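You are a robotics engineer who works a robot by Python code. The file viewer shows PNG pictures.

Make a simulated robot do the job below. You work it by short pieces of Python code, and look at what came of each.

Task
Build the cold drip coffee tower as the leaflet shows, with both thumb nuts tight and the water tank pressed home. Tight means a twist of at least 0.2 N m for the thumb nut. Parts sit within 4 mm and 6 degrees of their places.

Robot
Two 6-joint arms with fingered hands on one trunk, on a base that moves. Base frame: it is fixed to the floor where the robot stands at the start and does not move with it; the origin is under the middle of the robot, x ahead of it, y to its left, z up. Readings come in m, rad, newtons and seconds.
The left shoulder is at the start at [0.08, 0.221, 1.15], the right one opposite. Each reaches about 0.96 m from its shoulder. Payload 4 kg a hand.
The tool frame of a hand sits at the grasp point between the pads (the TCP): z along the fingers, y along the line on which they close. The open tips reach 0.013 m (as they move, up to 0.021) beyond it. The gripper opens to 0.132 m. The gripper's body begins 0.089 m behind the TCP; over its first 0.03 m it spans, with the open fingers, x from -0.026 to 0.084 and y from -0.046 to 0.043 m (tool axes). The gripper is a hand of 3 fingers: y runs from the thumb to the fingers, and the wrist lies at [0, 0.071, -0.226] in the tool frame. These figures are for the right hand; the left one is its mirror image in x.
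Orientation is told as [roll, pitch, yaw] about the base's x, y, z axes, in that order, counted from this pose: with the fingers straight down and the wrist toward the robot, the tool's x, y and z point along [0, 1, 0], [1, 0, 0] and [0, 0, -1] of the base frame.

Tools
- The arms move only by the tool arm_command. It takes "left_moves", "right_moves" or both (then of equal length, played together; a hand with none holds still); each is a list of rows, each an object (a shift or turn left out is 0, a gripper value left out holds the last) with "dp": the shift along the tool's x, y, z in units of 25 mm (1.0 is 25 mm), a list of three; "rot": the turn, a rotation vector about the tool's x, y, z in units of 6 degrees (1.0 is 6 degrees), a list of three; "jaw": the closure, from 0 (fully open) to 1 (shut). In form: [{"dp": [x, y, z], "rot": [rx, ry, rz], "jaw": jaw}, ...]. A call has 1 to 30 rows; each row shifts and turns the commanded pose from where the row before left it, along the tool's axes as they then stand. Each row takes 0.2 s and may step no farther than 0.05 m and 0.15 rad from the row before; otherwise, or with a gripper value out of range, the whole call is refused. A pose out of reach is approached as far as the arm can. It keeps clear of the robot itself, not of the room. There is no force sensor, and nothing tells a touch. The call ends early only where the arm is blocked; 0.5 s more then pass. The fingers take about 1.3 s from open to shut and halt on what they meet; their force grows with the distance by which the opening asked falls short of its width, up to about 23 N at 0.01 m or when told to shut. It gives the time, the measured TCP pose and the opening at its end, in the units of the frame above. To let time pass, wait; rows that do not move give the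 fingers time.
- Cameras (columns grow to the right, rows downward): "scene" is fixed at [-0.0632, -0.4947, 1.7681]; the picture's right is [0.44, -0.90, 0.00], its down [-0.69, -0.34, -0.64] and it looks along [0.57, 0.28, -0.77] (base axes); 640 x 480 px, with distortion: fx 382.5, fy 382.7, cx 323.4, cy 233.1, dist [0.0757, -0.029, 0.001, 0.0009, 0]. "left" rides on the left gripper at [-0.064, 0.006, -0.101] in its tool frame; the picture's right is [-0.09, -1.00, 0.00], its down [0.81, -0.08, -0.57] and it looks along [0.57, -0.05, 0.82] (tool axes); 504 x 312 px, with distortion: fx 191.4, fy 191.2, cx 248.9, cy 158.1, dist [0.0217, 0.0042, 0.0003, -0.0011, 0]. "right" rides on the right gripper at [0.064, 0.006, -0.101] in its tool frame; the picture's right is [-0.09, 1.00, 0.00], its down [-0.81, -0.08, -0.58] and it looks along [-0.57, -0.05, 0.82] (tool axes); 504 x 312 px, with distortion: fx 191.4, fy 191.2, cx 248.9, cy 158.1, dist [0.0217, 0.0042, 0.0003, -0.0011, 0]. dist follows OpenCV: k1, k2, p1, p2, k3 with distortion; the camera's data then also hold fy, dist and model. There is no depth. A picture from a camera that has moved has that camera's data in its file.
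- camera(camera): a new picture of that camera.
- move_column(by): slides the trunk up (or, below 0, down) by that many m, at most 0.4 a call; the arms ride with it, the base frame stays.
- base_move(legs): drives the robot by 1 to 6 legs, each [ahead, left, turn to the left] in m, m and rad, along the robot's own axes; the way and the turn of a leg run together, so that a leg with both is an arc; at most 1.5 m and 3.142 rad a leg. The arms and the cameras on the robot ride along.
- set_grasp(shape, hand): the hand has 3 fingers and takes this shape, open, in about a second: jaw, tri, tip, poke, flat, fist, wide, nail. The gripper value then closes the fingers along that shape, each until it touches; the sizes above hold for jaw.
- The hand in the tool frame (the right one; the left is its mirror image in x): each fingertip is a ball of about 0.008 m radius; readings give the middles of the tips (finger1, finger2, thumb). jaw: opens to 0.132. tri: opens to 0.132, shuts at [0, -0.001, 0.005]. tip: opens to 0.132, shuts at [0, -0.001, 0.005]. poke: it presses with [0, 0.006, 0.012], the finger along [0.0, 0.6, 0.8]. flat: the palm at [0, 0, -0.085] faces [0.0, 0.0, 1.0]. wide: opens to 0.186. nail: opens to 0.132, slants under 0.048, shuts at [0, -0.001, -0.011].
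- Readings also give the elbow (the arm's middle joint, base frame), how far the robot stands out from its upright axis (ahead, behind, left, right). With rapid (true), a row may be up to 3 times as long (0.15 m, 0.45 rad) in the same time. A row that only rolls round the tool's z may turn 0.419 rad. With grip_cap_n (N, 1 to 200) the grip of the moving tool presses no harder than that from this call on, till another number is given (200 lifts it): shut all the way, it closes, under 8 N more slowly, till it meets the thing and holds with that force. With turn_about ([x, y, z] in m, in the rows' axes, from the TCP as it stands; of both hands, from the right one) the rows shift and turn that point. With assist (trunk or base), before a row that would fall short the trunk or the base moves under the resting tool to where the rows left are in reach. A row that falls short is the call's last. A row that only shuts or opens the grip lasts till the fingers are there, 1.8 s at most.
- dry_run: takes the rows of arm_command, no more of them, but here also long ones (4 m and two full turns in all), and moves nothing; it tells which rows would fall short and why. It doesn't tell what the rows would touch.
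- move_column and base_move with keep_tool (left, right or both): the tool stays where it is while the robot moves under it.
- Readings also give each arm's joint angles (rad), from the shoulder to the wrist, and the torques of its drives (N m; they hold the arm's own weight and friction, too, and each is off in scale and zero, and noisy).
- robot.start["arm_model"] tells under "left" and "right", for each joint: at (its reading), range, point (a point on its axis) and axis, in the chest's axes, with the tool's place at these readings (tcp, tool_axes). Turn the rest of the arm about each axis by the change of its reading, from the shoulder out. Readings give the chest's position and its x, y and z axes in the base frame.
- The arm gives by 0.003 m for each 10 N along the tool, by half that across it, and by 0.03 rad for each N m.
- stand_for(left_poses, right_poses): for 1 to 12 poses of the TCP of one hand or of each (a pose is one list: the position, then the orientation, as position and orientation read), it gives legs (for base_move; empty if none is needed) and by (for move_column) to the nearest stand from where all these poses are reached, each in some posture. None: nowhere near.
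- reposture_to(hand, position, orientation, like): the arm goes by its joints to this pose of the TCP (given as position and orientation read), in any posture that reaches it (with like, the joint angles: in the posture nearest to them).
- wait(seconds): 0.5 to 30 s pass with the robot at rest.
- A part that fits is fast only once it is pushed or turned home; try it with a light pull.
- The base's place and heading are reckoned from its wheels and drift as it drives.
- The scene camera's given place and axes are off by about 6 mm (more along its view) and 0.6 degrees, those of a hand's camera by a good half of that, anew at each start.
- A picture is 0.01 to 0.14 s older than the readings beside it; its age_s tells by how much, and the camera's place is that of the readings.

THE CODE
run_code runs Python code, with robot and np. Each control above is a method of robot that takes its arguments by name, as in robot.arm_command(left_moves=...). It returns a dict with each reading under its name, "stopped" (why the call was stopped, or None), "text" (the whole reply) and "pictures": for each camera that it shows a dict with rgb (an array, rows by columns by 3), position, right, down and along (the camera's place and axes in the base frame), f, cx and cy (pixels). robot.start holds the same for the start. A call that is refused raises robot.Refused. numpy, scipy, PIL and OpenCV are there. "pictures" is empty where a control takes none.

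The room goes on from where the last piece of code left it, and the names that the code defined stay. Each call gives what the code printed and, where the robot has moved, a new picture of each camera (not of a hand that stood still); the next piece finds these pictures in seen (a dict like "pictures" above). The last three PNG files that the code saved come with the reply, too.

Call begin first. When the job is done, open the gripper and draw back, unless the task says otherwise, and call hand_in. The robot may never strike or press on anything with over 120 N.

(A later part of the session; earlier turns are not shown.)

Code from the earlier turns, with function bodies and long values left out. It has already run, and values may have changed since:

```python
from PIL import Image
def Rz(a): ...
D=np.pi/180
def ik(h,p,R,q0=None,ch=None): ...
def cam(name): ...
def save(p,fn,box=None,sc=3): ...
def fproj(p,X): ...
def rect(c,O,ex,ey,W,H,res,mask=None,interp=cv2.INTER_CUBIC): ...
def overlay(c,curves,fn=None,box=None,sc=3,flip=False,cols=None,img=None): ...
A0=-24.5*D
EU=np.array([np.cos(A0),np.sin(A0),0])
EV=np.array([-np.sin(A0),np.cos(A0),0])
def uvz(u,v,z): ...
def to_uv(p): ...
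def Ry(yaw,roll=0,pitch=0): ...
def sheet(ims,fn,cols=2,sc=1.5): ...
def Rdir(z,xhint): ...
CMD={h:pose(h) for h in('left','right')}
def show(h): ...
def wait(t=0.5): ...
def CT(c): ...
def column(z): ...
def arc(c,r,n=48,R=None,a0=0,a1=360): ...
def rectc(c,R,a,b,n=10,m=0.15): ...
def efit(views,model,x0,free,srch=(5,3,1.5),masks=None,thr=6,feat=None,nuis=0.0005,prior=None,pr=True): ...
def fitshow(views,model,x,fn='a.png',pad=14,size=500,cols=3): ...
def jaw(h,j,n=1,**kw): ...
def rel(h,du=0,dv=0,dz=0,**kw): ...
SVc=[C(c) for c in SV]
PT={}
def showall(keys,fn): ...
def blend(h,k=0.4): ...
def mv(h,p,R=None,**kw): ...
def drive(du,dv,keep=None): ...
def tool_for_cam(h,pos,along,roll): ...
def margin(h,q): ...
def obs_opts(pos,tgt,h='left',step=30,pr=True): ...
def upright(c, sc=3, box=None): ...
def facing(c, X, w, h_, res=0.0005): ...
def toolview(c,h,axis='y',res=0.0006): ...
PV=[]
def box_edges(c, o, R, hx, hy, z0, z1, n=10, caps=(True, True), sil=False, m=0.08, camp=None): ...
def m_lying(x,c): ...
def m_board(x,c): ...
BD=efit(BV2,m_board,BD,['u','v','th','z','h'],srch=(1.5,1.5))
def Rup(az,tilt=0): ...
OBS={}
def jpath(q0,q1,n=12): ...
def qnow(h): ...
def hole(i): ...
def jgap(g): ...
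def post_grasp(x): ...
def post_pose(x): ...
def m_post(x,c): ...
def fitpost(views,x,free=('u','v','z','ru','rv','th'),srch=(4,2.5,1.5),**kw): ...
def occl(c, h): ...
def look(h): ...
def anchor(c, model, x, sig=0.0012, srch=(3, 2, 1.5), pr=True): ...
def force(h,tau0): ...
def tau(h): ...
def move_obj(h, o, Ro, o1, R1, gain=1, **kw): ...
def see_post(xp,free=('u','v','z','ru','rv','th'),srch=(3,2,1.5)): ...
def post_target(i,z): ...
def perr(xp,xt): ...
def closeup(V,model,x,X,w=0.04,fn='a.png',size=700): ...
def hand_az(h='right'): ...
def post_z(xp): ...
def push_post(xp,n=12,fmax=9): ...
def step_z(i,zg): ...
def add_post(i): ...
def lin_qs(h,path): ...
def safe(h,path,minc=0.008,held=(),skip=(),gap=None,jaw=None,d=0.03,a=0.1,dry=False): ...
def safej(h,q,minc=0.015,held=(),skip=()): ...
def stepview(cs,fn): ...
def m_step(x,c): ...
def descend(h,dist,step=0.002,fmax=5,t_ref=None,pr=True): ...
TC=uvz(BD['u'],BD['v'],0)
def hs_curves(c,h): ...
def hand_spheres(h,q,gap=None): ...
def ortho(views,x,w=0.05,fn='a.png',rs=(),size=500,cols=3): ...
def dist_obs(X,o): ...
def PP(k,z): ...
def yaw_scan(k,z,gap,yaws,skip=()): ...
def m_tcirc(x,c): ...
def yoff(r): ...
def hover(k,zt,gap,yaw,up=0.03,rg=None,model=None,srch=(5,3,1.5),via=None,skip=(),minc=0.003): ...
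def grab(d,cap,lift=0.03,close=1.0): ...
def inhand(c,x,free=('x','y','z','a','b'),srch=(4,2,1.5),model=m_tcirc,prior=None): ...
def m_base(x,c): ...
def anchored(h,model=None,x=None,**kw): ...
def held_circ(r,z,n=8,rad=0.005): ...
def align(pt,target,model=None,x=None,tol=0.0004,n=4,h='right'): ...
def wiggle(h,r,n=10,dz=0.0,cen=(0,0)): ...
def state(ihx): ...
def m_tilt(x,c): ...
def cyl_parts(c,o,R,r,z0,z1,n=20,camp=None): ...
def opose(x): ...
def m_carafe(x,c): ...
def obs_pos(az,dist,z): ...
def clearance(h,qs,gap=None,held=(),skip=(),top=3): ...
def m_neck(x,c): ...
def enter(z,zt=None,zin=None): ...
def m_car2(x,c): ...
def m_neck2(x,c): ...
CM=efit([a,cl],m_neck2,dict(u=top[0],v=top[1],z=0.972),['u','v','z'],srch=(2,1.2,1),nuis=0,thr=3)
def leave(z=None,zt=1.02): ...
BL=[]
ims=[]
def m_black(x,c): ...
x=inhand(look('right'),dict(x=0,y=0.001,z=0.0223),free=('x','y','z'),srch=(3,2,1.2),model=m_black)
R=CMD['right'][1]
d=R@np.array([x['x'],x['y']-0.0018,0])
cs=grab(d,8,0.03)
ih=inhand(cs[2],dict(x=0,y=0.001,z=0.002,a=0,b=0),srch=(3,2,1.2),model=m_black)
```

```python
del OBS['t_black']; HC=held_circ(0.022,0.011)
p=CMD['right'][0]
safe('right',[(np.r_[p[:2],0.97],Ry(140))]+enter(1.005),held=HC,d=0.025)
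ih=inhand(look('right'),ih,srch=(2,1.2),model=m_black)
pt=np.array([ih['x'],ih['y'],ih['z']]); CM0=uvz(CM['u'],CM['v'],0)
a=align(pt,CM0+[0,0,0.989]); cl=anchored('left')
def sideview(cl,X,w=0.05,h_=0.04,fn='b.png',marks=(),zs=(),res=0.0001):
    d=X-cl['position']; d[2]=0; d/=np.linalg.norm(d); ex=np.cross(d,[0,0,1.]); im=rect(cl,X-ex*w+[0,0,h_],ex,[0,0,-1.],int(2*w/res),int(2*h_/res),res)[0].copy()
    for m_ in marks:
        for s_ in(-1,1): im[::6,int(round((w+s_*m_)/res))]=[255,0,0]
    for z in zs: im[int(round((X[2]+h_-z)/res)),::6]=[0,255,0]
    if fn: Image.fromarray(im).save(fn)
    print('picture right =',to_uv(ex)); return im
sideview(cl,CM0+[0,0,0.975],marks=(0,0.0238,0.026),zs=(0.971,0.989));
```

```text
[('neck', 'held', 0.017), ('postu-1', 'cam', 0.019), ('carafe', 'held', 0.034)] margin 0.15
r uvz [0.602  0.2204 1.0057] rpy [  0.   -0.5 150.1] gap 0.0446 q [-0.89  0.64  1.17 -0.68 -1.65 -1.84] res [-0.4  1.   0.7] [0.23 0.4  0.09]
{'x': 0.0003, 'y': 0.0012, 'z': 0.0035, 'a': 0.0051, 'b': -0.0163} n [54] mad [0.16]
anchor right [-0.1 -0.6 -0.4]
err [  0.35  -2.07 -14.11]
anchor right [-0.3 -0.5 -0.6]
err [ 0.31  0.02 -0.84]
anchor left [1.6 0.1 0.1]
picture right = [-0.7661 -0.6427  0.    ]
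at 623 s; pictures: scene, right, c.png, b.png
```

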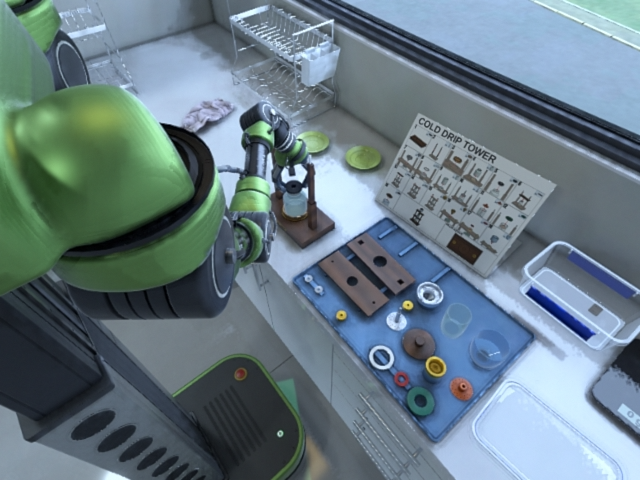

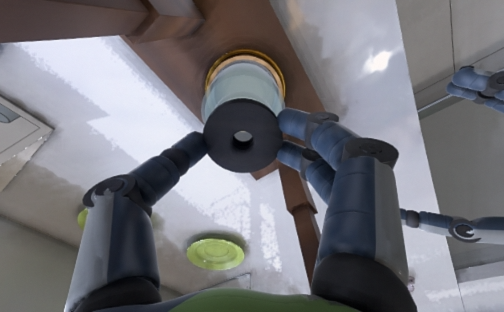

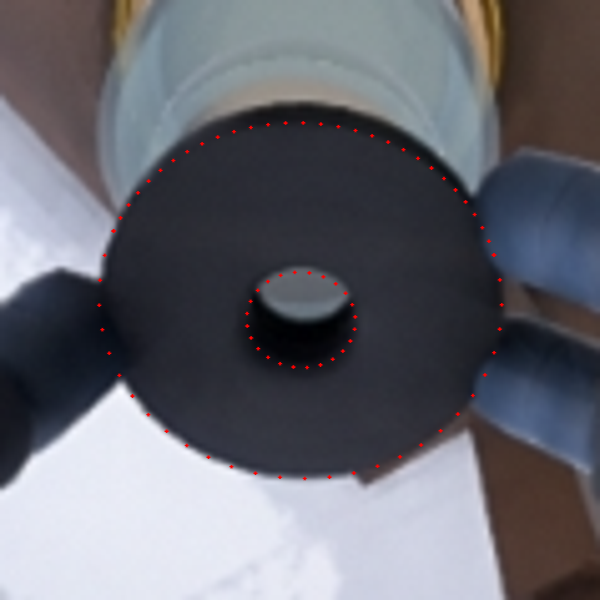

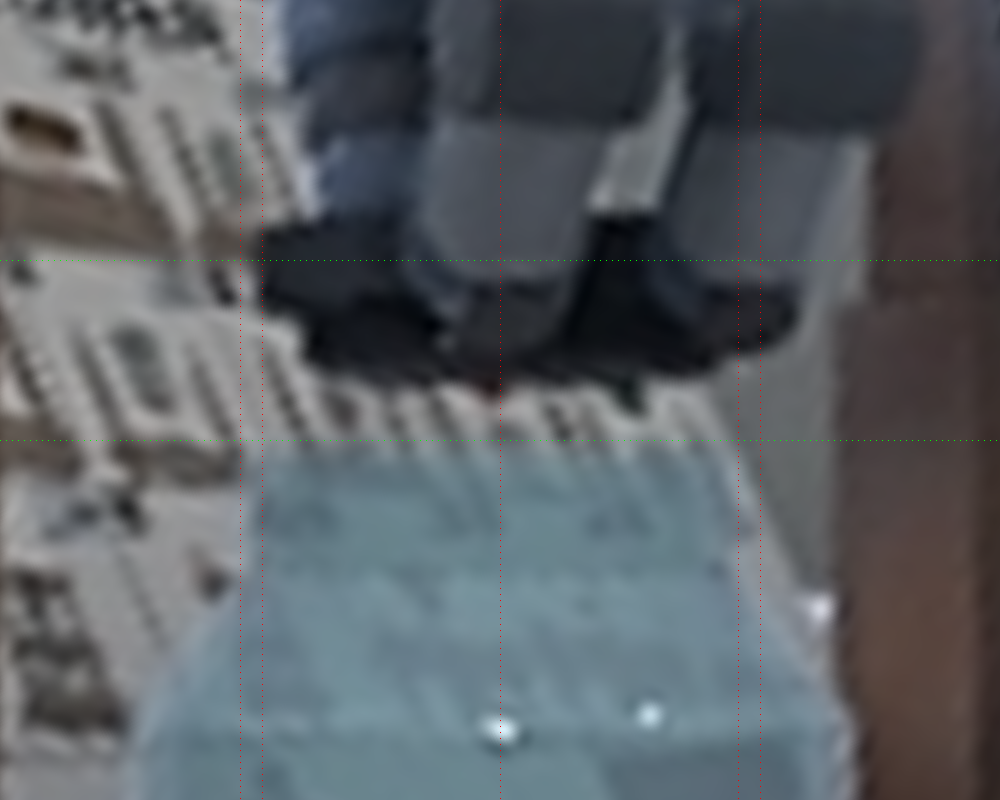

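```python
rel('right',0.001,0.0009,-0.003,verbose=False); wait(); t0=tau('right')
i1=sideview(look('left'),CM0+[0,0,0.975],0.04,0.03,None,marks=(0,0.0238,0.026),zs=(0.971,0.977))
descend('right',0.014,0.002,3,t0)
i2=sideview(look('left'),CM0+[0,0,0.975],0.04,0.03,None,marks=(0,0.0238,0.026),zs=(0.971,0.977)); sheet([i1,i2],'b.png',2,1)
ih2=inhand(look('right'),ih,srch=(2,1.2),model=m_black)
```

```text
picture right = [-0.7686 -0.6397  0.    ]
down 2.0 z 0.9884 F [-0.3  0.1  0.8] res [-0.2 -0.   2.2]
down 4.0 z 0.9863 F [-0.2  0.2 -0.3] res [ 0.2 -1.2  2.1]
down 6.0 z 0.9824 F [-0.5 -0.  -1.7] res [-0.7  0.7  0.2]
down 8.0 z 0.9817 F [ 0.1 -0.1 -2.6] res [-0.2 -0.1  1.5]
down 10.0 z 0.9813 F [ 0.2 -0.1 -5. ] res [-0.1 -0.1  3.1]
picture right = [-0.7683 -0.64    0.    ]
{'x': 0.0014, 'y': 0.0014, 'z': 0.0011, 'a': -0.0045, 'b': 0.0891} n [43] mad [0.13]
at 631 s; pictures: scene, right, b.png, c.png
```

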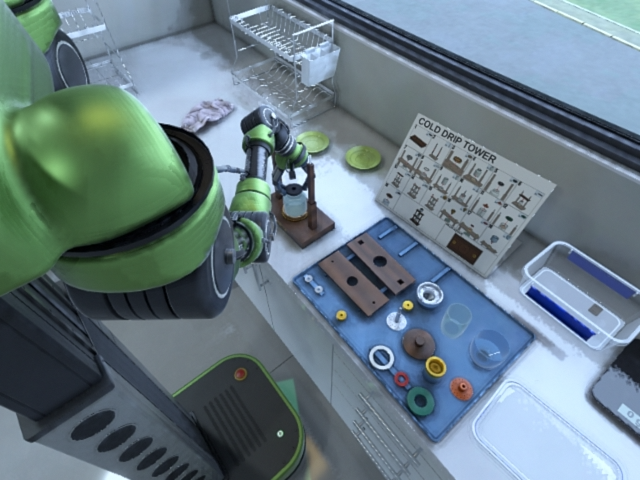

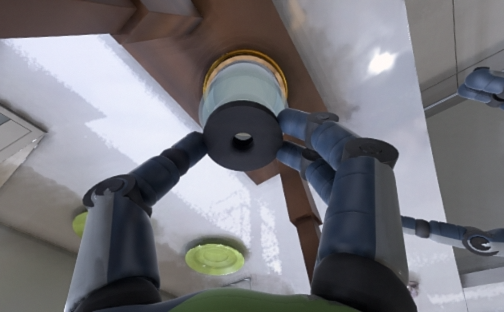

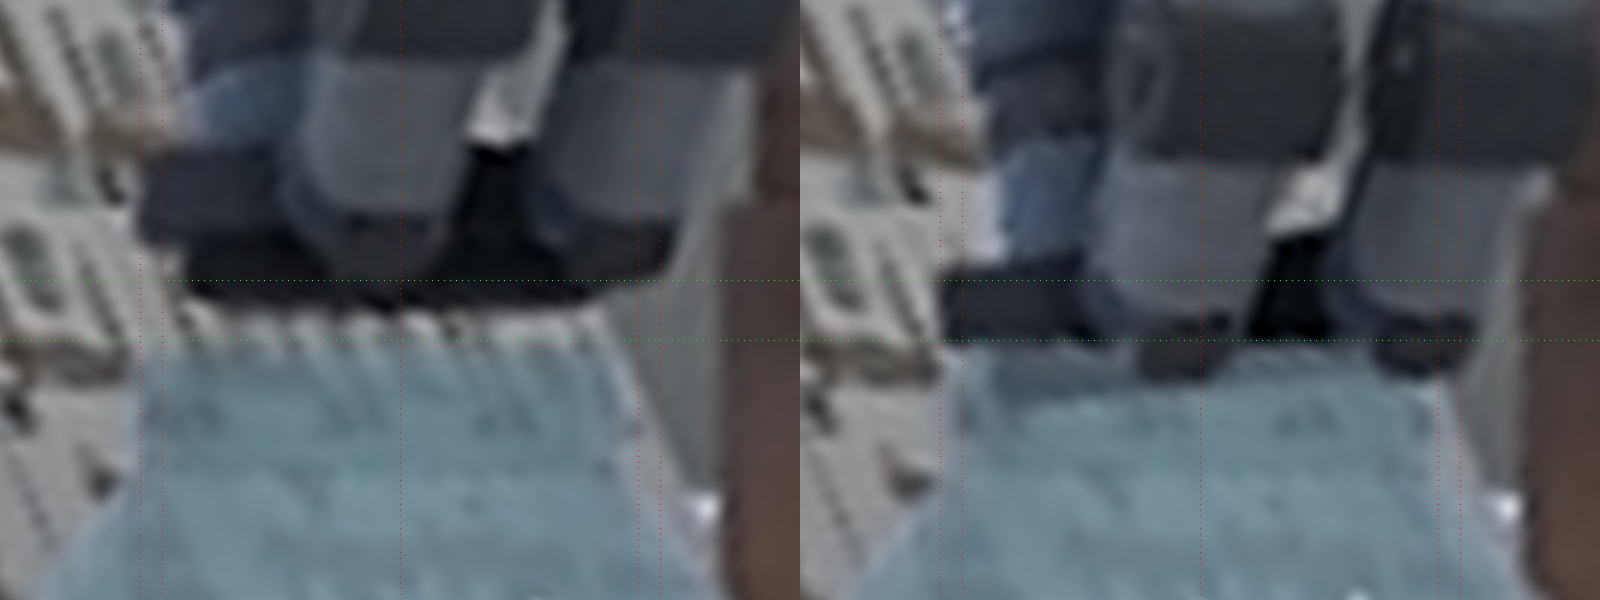

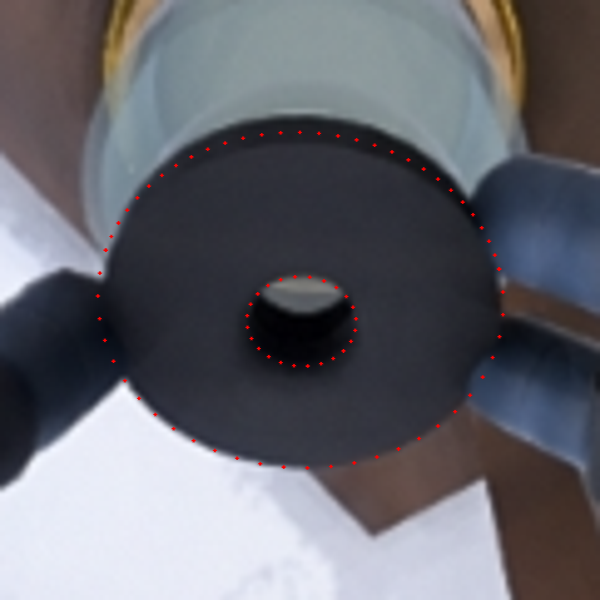

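```python
rel('right',0,0,0.001,verbose=False); rel('right',0.0008,0.0013,0,d=0.0005,verbose=False); wait(); print(force('right',t0))
i1=sideview(look('left'),CM0+[0,0,0.975],0.04,0.03,None,marks=(0,0.0238,0.026),zs=(0.971,0.977))
descend('right',0.006,0.0015,4,t0)
i2=sideview(look('left'),CM0+[0,0,0.975],0.04,0.03,None,marks=(0,0.0238,0.026),zs=(0.971,0.977)); sheet([i1,i2],'b.png',2,1)
ih2=inhand(look('right'),ih2,srch=(3,2,1.2),model=m_black)
```

```text
[ 0.6  0.7 -0.5]
picture right = [-0.7686 -0.6397  0.    ]
down 1.5 z 0.9799 F [-0.1  0.1 -0.4] res [ 0.2 -0.6  2.2]
down 3.0 z 0.9785 F [-0.1 -0.2 -3.4] res [ 0.8 -1.6  2.3]
down 4.5 z 0.9777 F [-0.   1.4 -5.7] res [-0.2 -1.   3. ]
picture right = [-0.7682 -0.6402  0.    ]
{'x': 0.0005, 'y': 0.0012, 'z': 0.0023, 'a': -0.0015, 'b': 0.0025} n [58] mad [0.18]
at 636 s; pictures: scene, b.png, c.png
```

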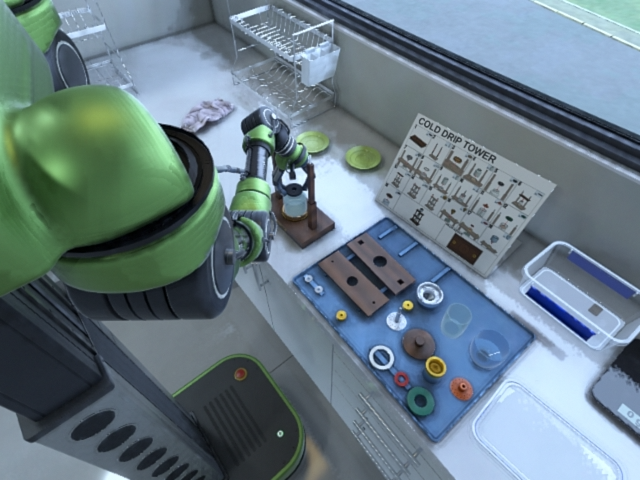

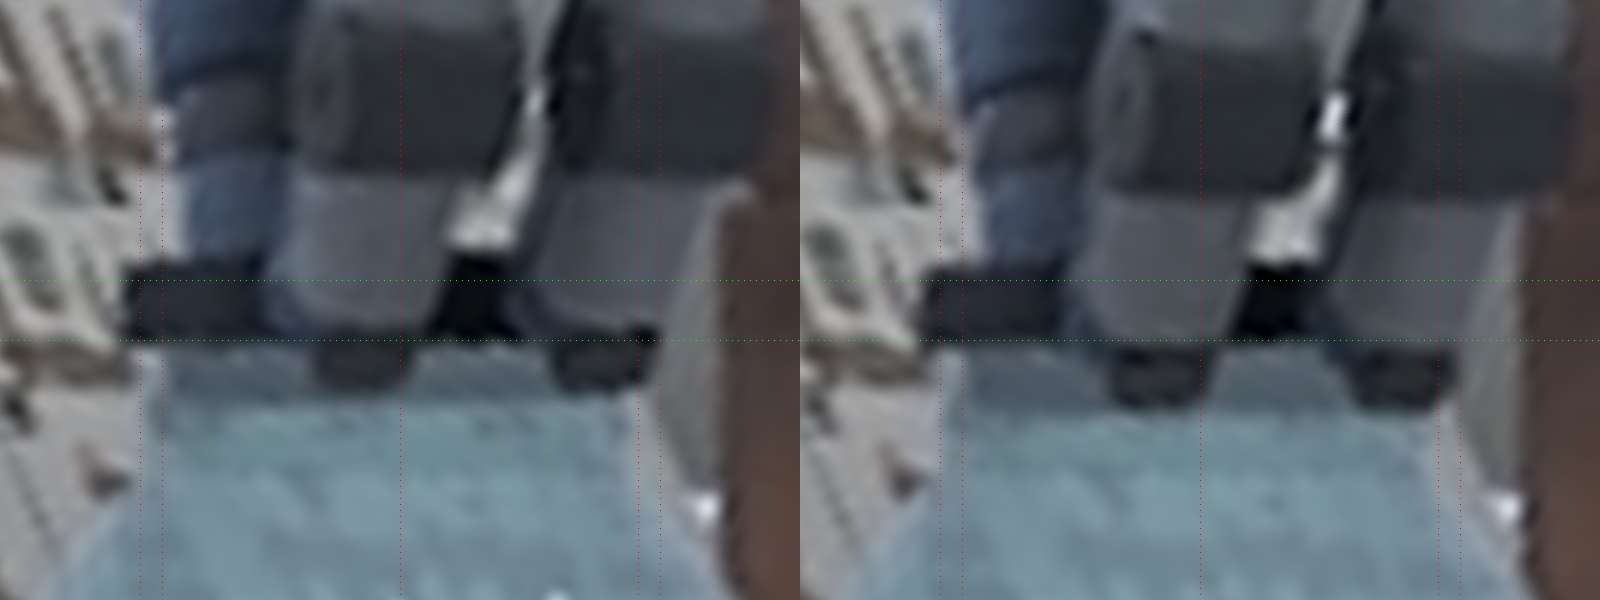

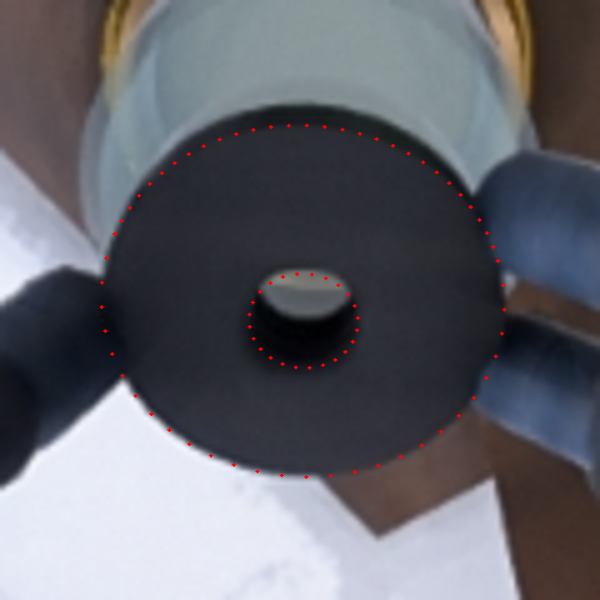

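```python
rel('right',0,0,0.002,verbose=False); jaw('right',jgap(0.062),3); rel('right',0,0,0.03,d=0.01); wait()
a=anchored('right'); LM=efit([a],m_black,dict(u=CM['u'],v=CM['v'],z=0.978,a=0,b=0),['u','v','a','b'],srch=(3,2,1.2))
OBS['neck']=('cyl',TC,0.026,0.88,0.979)
safe('right',leave(1.01))
SH=[]
for p,o in(((0.67,-0.06,0.98),(175,0,0)),((0.62,-0.08,0.98),(110,0,0))):
    safe('right',[(uvz(*p),Ry(*o))]); wait(); SH.append(look('right'))
def m_shelf(x,c):
    o,R=opose(x); R=R@Rz(x['th']); L=rectc(o,R,x['W'],x['L'],14,0.08)+[arc(o,x['rc'],24,R)]
    for s_ in(-1,1):
        if x['sq']: L+=rectc(o+R@[0,s_*0.085,0],R,x['h'],x['h'],4,0.2)
        else: L+=[arc(o+R@[0,s_*0.085,0],x['h']/2,12,R)]
    return L
Vs=SH+[PV[2],PV[3]]
MS=efit(Vs,m_shelf,dict(u=0.674,v=-0.086,z=0.8745,th=-0.053,W=0.08,L=0.206,rc=0.017,h=0.0152,sq=True),['u','v','z','th','W','L','rc','h'],srch=(5,3,1.5,1.2)); fitshow(Vs,m_shelf,MS,size=750,cols=2)
```

```text
gap 0.0617 [[0.0117, 0.0392, 0.0053], [-0.0118, 0.0387, 0.0052], [-0.0007, -0.0394, 0.0039]]
r uvz [0.605  0.2198 1.0068] rpy [ -0.1  -0.3 150.1] gap 0.0617 q [-0.88  0.64  1.16 -0.68 -1.65 -1.84] res [ 0.6 -0.2  0.1] [0.13 0.11 0.11]
anchor right [-0.2 -0.4 -0.3]
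{'u': 0.6022, 'v': 0.2192, 'a': 0.0197, 'b': -0.0529} n [67] mad [0.35]
[('postu-1', 'cam', 0.018), ('neck', 'tip', 0.018), ('postu1', 'palm', 0.036)] margin 0.14
r uvz [0.489  0.0304 1.0199] rpy [  0.1   0.2 150.1] gap 0.0617 q [-0.8   0.08  2.04 -0.71 -1.84 -2.11] res [-1.   0.4 -0.1] [-0.14 -0.12  0.09]
[('postu-1', 'wrist', 0.101), ('post-1', 'tip', 0.116), ('counter', 'tip', 0.117)] margin 0.24
r uvz [ 0.6702 -0.0609  0.9801] rpy [  0.2   0.  174.8] gap 0.0617 q [-0.34  0.25  1.7  -0.28 -1.31 -2.73] res [ 0.2 -0.9  0.1] [-0.17  0.02 -0.16]
[('postu-1', 'wrist', 0.081), ('counter', 'tip', 0.117), ('t_funnel', 'tip', 0.127)] margin 0.12
r uvz [ 0.621  -0.079   0.9803] rpy [ -0.4  -0.1 110.2] gap 0.0617 q [-0.42  0.27  1.66 -0.74 -1.89 -1.75] res [1.  1.  0.3] [ 0.25 -0.34  0.16]
{'u': 0.6738, 'v': -0.0859, 'z': 0.8747, 'th': -0.0601, 'W': 0.0761, 'L': 0.2101, 'rc': 0.0199, 'h': 0.0149} n [75, 76, 84, 61] mad [0.08, 0.08, 0.08, 0.08]
at 649 s; pictures: scene, right, a.png
```

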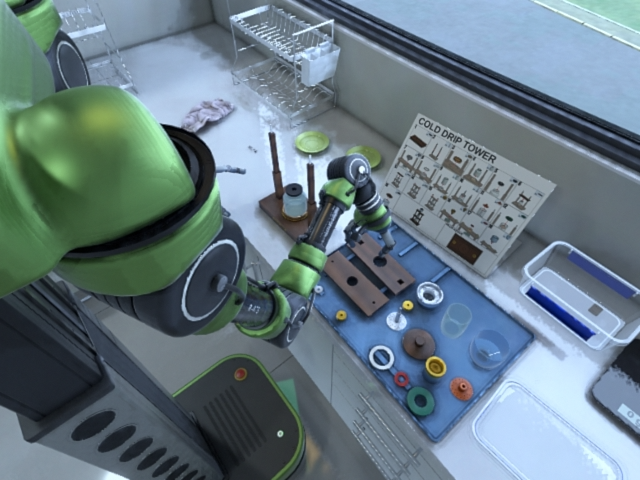

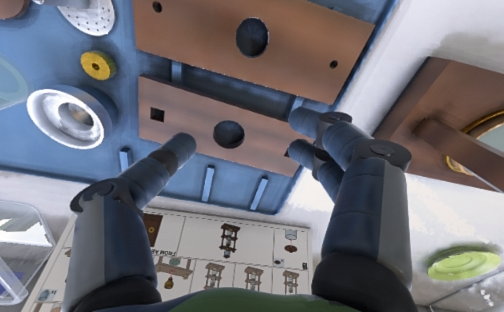

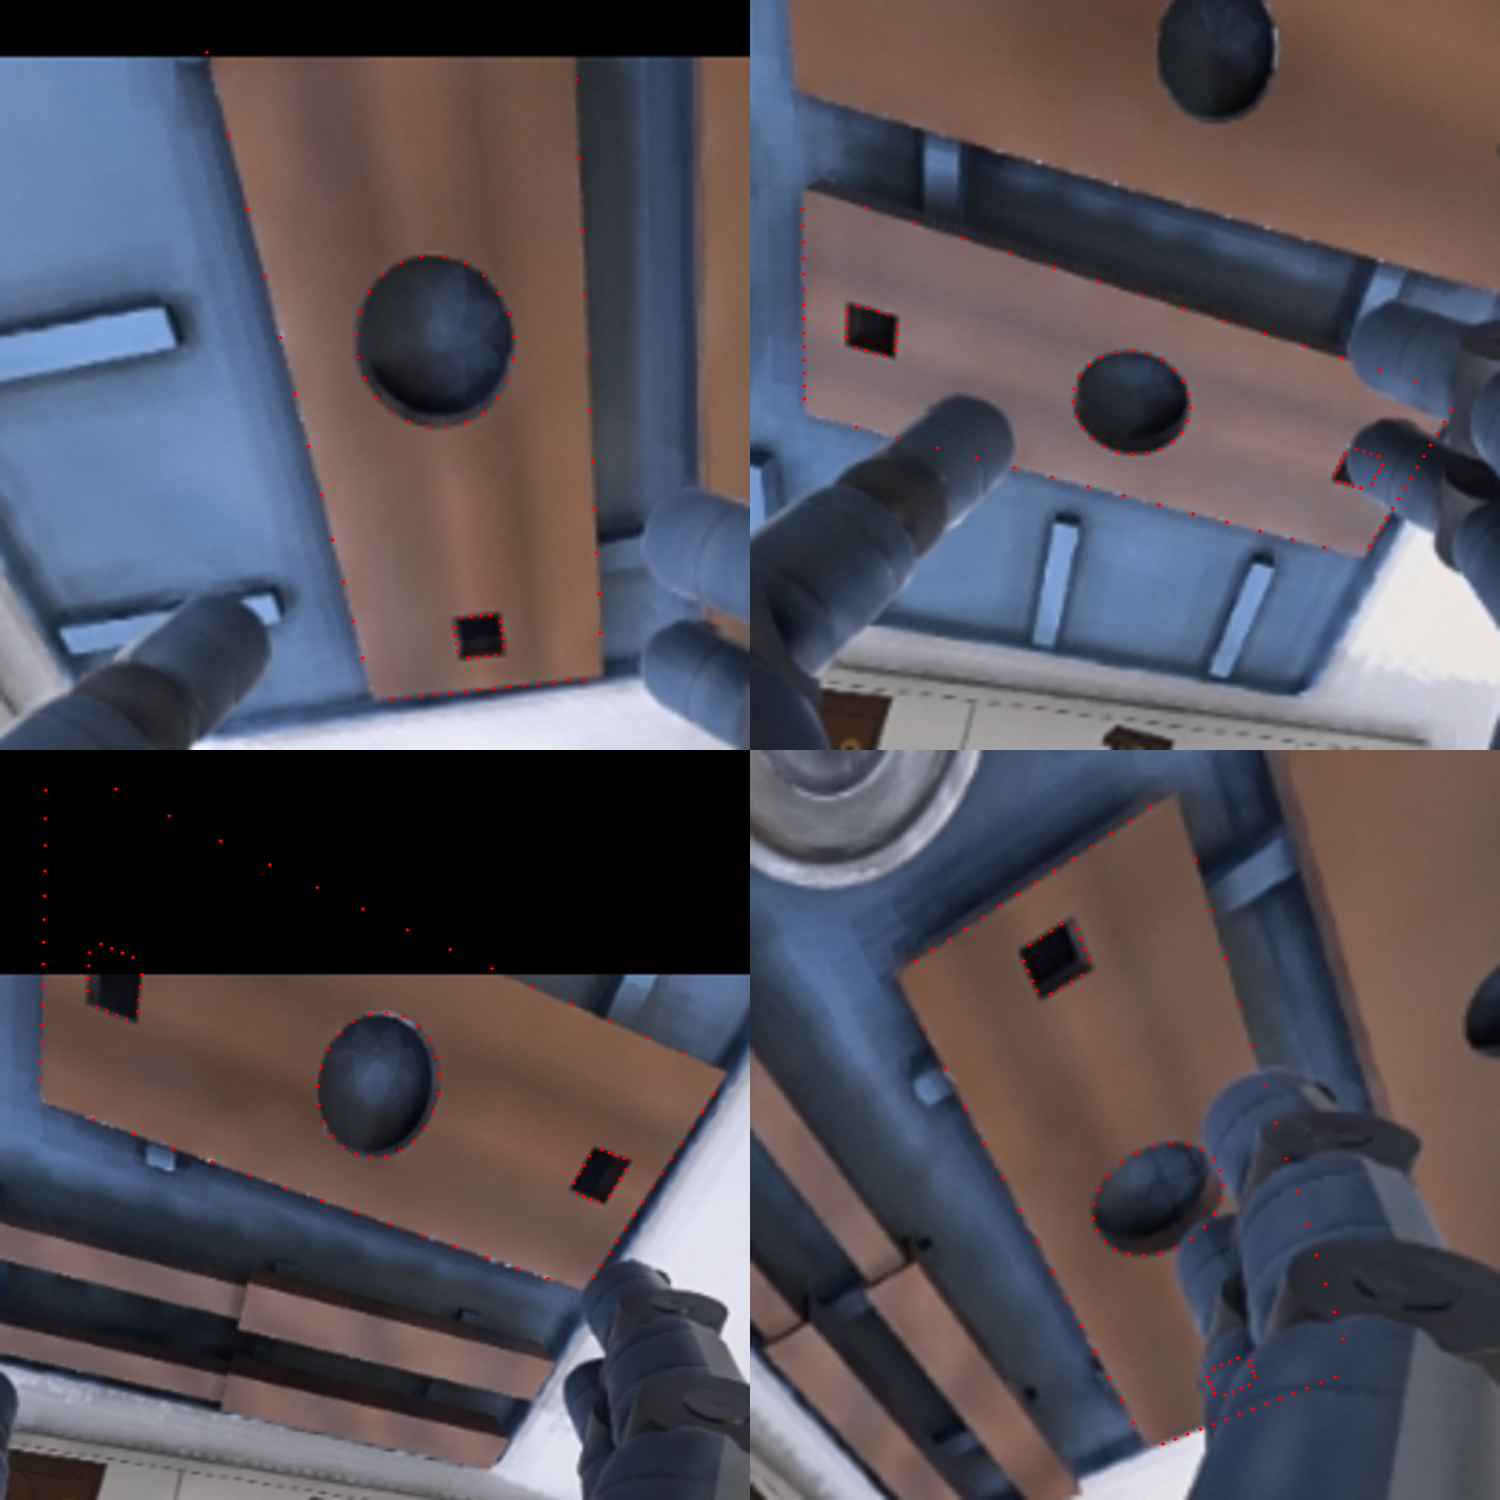

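```python
sideview(look('left'),CM0+[0,0,0.975],0.04,0.03,'c.png',marks=(0,0.0238,0.026),zs=(0.971,0.978))
safe('right',[(uvz(0.58,-0.08,1.05),Ry(160))])
column(1.55)
p,R=tool_for_cam('left',obs_pos(125,0.33,1.13),TC+[0,0,1.11]-obs_pos(125,0.33,1.13),-160*D); safe('left',[(p,R)])
PTV=[]
for p,o_ in(((0.58,0.0,1.21),(170,0,0)),((0.602,0.10,1.22),(180,0,0)),((0.602,0.22,1.21),(180,0,0)),((0.56,0.20,1.21),(145,0,0))):
    safe('right',[(uvz(*p),Ry(*o_))]); wait(); PTV.append(look('right'))
PTV.append(look('left'))
sheet(PTV[1:],'a.png',2,1.6)
```

```text
picture right = [-0.7671 -0.6416  0.    ]
[('postu-1', 'wrist', 0.088), ('counter', 'tip', 0.126), ('t_stem', 'tip', 0.133)] margin 0.16
r uvz [ 0.5811 -0.0815  1.0516] rpy [ -0.1   0.  159.9] gap 0.0617 q [-0.41  0.12  2.09 -0.46 -1.66 -2.56] res [ 1.1 -1.5  1.6] [ 0.05 -0.02 -0.05]
None [0.0844, -0.025, 1.548] [-0.801, 0.039]
[('postu1', 'tip', 0.101), ('post1', 'tip', 0.117), ('counter', 'tip', 0.133)] margin 0.34
l uvz [0.4803 0.3906 1.1162] rpy [  50.1   24.2 -150. ] gap 0.1317 q [ 1.11 -0.28  2.09  1.3  -1.29  2.66] res [ 0.3 -0.2  0.8] [-0.14 -0.18  0.15]
[('postu-1', 'tip', 0.124), ('other', 'elbow', 0.19), ('post-1', 'tip', 0.22)] margin 0.17
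r uvz [0.5778 0.0005 1.2112] rpy [  0.2   0.  169.7] gap 0.0617 q [-0.57  0.32  2.1  -0.48 -1.84 -2.66] res [-2.2  0.5  1.2] [-0.23  0.04 -0.31]
[('postu-1', 'tip', 0.062), ('other', 'elbow', 0.167), ('postu1', 'tip', 0.189)] margin 0.18
r uvz [0.6027 0.0997 1.2203] rpy [ -0.1   0.2 179.9] gap 0.0617 q [-0.7   0.48  1.87 -0.44 -1.75 -2.65] res [ 0.7 -0.3  0.3] [ 0.11 -0.17 -0.06]
[('postu-1', 'tip', 0.055), ('postu1', 'tip', 0.081), ('other', 'elbow', 0.138)] margin 0.27
r uvz [0.601  0.2214 1.2092] rpy [ -0.1   0.1 179.9] gap 0.0617 q [-0.87  0.65  1.52 -0.52 -1.66 -2.46] res [-1.   1.4 -0.8] [ 0.06 -0.11 -0.06]
[('postu-1', 'tip', 0.053), ('postu1', 'tip', 0.082), ('other', 'elbow', 0.122)] margin 0.01
r uvz [0.5603 0.2002 1.211 ] rpy [ -0.2   0.1 144.9] gap 0.0617 q [-0.92  0.65  1.53 -0.78 -2.   -2.01] res [0.3 0.2 1. ] [ 0.11 -0.15 -0.06]
at 664 s; pictures: scene, right, left, c.png, a.png
```

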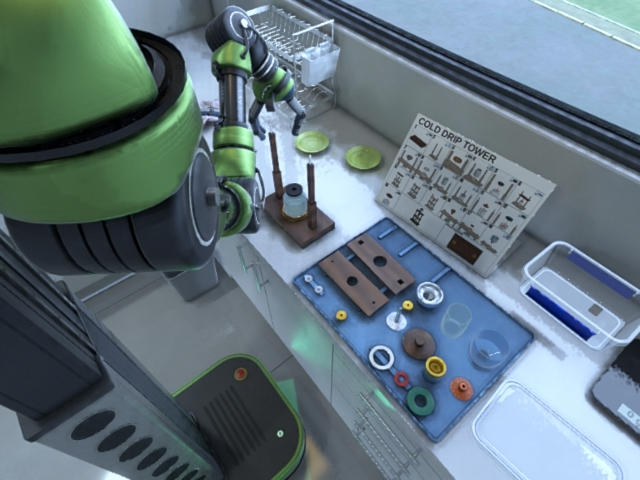

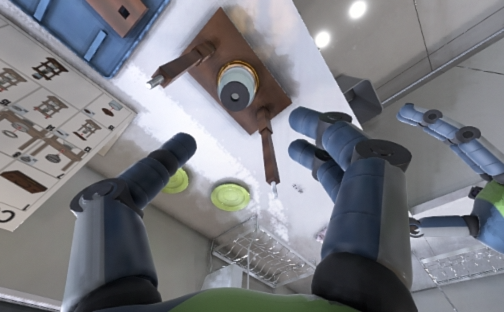

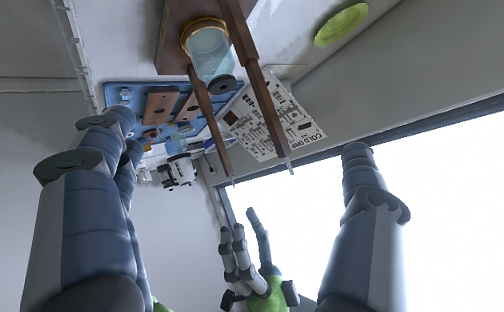

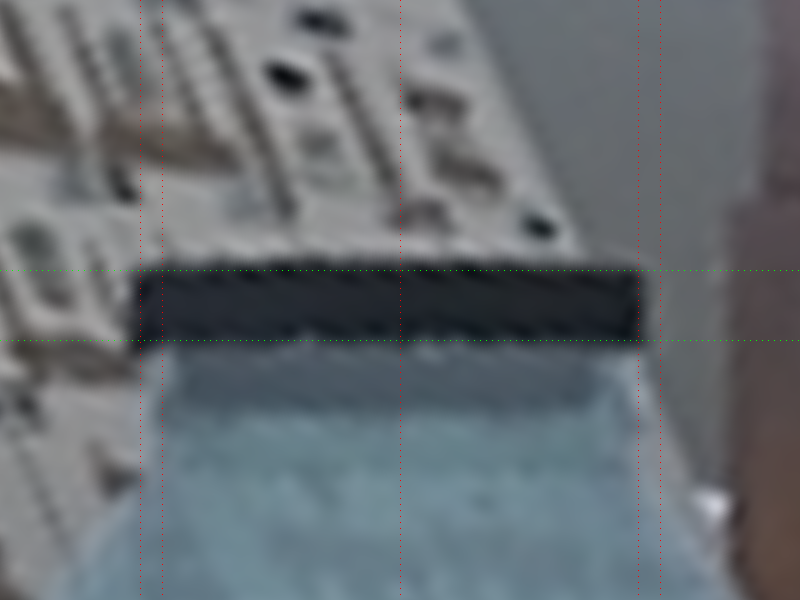

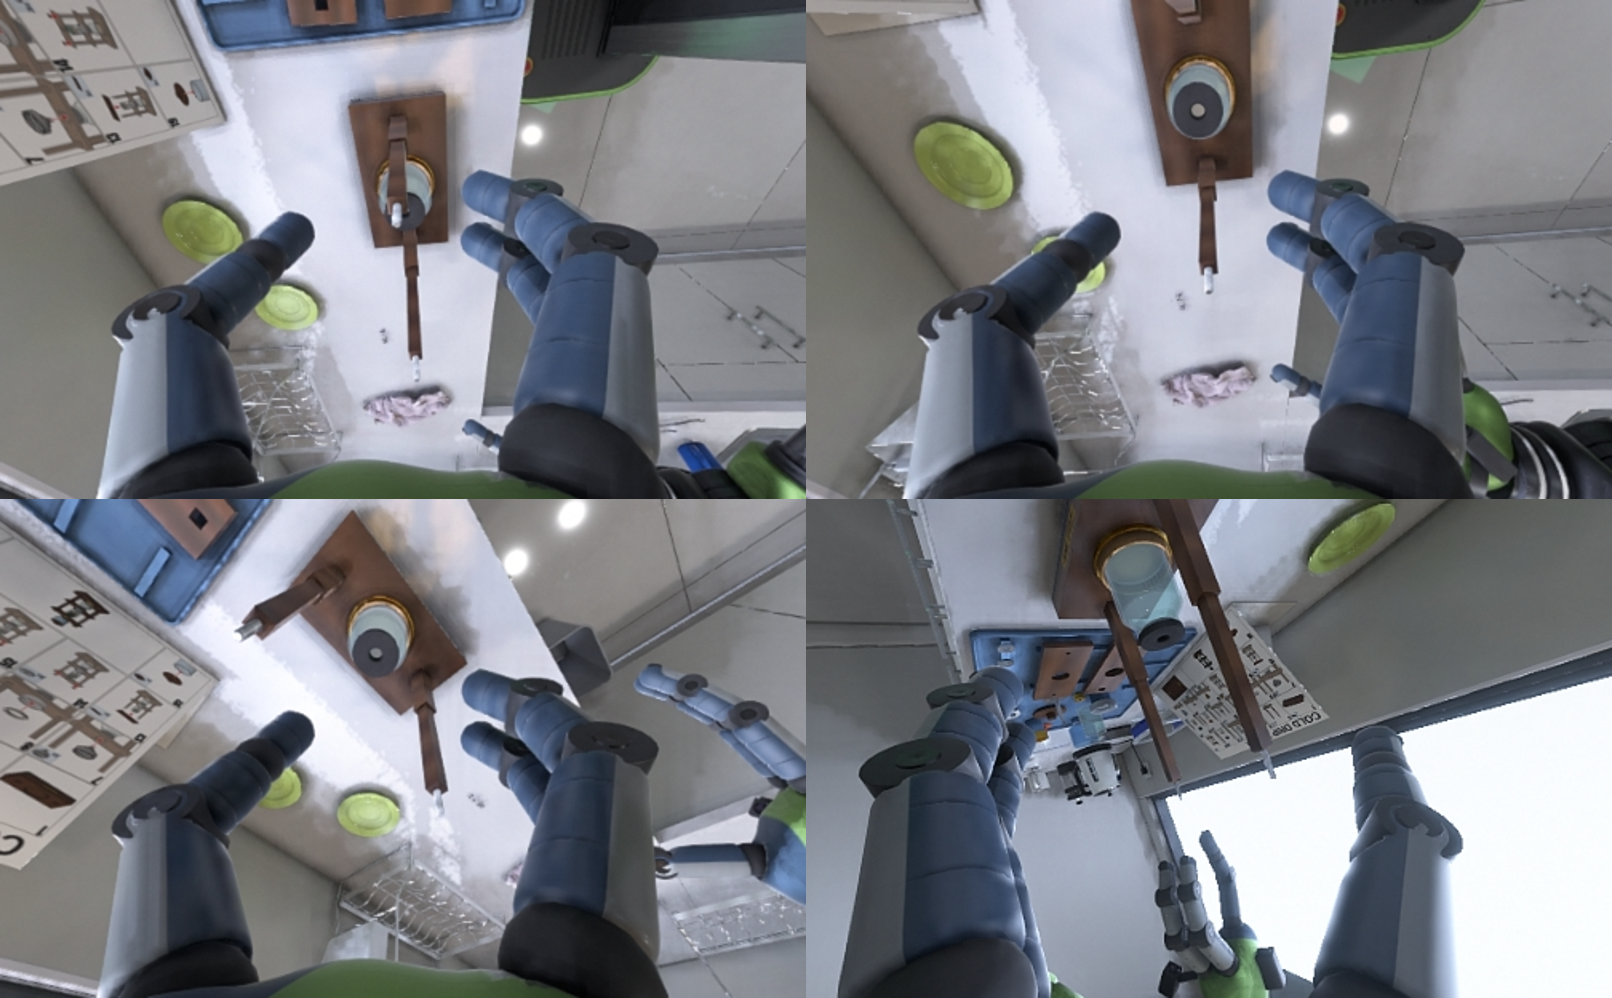

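```python
def post_frame(x,i):
    top=uvz(x['u%d'%i],x['v%d'%i],x['zt']); b=hole(i); b=np.r_[b[:2],0.868]; z=(top-b)/np.linalg.norm(top-b)
    return top,Rdir(z,Rz(A0+BD['th'])[:,0])
def m_tops(x,c):
    L=[]
    for i in(1,-1):
        top,R=post_frame(x,i); L+=box_edges(c,top,R,0.007,0.007,-0.12,0,14,caps=(False,True),sil=True)
    return L
def m_all(x,c): return m_tops(x,c)+rectc(uvz(BD['u'],BD['v'],BD['z']),Rz(A0+BD['th']),0.13,0.23,16,0.06)
TP={'zt':1.130}
for i in(1,-1): b=to_uv(hole(i)); TP['u%d'%i]=b[0]; TP['v%d'%i]=b[1]
TP=efit(PTV,m_all,TP,['u1','v1','u-1','v-1','zt'],srch=(4,2,1.5,1.2),nuis=0.0007,thr=5); print(to_uv(hole(1)),to_uv(hole(-1)),TP['_off']*1e3)
ims=[]
for i in(1,-1):
    for k,c in enumerate(PTV[1:]):
        uv,z=fproj(c,post_frame(TP,i)[0]); r=0.03*c['f']/z
        ims.append(overlay(c,[np.vstack([l[0] for l in m_tops(TP,c)])+TP['_off'][k+1]],None,(uv[0]-r,uv[1]-r,uv[0]+r,uv[1]+r),390/(2*r)))
sheet(ims,'a.png',4,1)
```

```text
{'u1': 0.6009, 'v1': 0.3042, 'u-1': 0.603, 'v-1': 0.1347, 'zt': 1.1279} n [119, 136, 87, 129, 107] mad [0.17, 0.2, 0.15, 0.17, 0.18]
[0.6012 0.3044 0.88  ] [0.6036 0.1344 0.88  ] [[-0.2766 -0.8271 -1.416 ]
 [-0.0649 -0.2756 -0.7065]
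 [ 0.1139  0.034  -0.5683]
 [-0.0249 -1.5145 -0.018 ]
 [ 0.5464 -0.6389  0.7959]]
at 664 s; pictures: a.png
```

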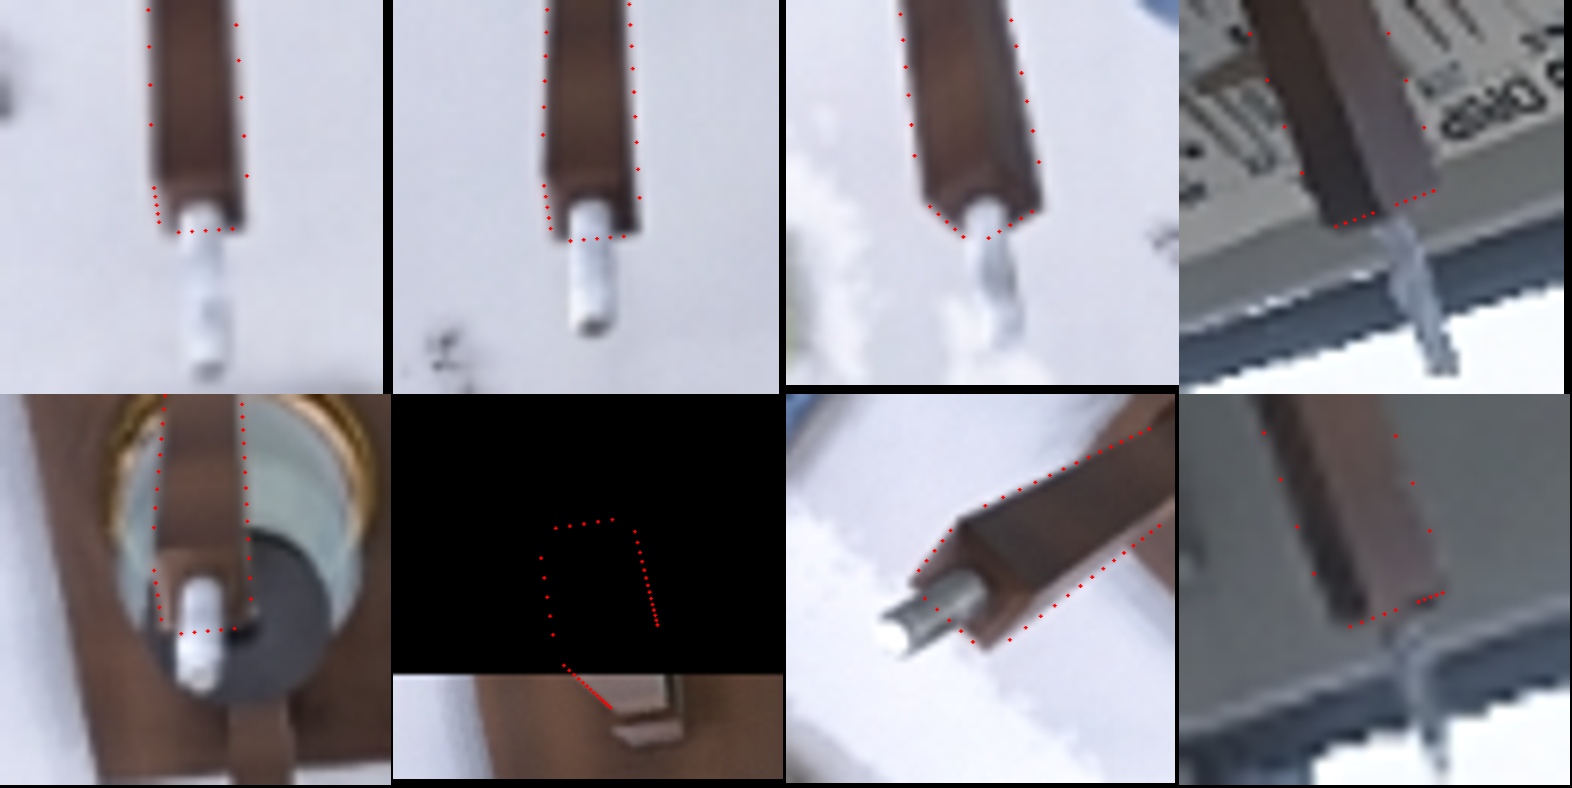

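```python
print(MS); print(list(OBS.keys()))
show('right'); show('left')
```

```text
{'u': 0.6738201071624149, 'v': -0.08590101978889988, 'z': 0.8747412654098308, 'th': -0.06008372933378543, 'W': 0.07612299227632867, 'L': 0.21005202777886042, 'rc': 0.01994349916253683, 'h': 0.014936012958863563, 'sq': True, '_off': array([[-0.0006, -0.0001, -0.0004],
       [ 0.0005,  0.0002,  0.    ],
       [ 0.    ,  0.0005,  0.0004],
       [ 0.0001, -0.0007, -0.    ]])}
['counter', 'leaflet', 'rack', 'board', 't_chamber', 't_tank', 't_valve', 't_funnel', 't_filt', 'post1', 'postu1', 'post-1', 'postu-1', 't_green', 't_red', 't_white', 't_orange', 't_lid', 't_nut1', 't_nut2', 't_wash1', 't_wash2', 't_stem', 't_knob', 't_hub', 'coaster', 'carafe', 'neck', 't_rim']
r uvz [0.5603 0.2002 1.211 ] rpy [ -0.1   0.1 144.9] gap 0.0617 q [-0.92  0.65  1.53 -0.78 -2.   -2.01] res [0.2 0.1 0.6] [-0.03 -0.02 -0.04]
l uvz [0.4819 0.3899 1.1157] rpy [  50.1   24.2 -149.9] gap 0.1317 q [ 1.11 -0.29  2.09  1.3  -1.29  2.66] res [ 1.8 -0.8 -0. ] [-0.1  -0.18  0.12]
at 664 s; pictures: none, as the robot has not moved
```

```python
save(cam('scene'),'s.png',sc=2); save(cam('left'),'l.png',sc=2); save(cam('right'),'r.png',sc=2)
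```

```text
at 664 s; pictures: s.png, l.png, r.png
```

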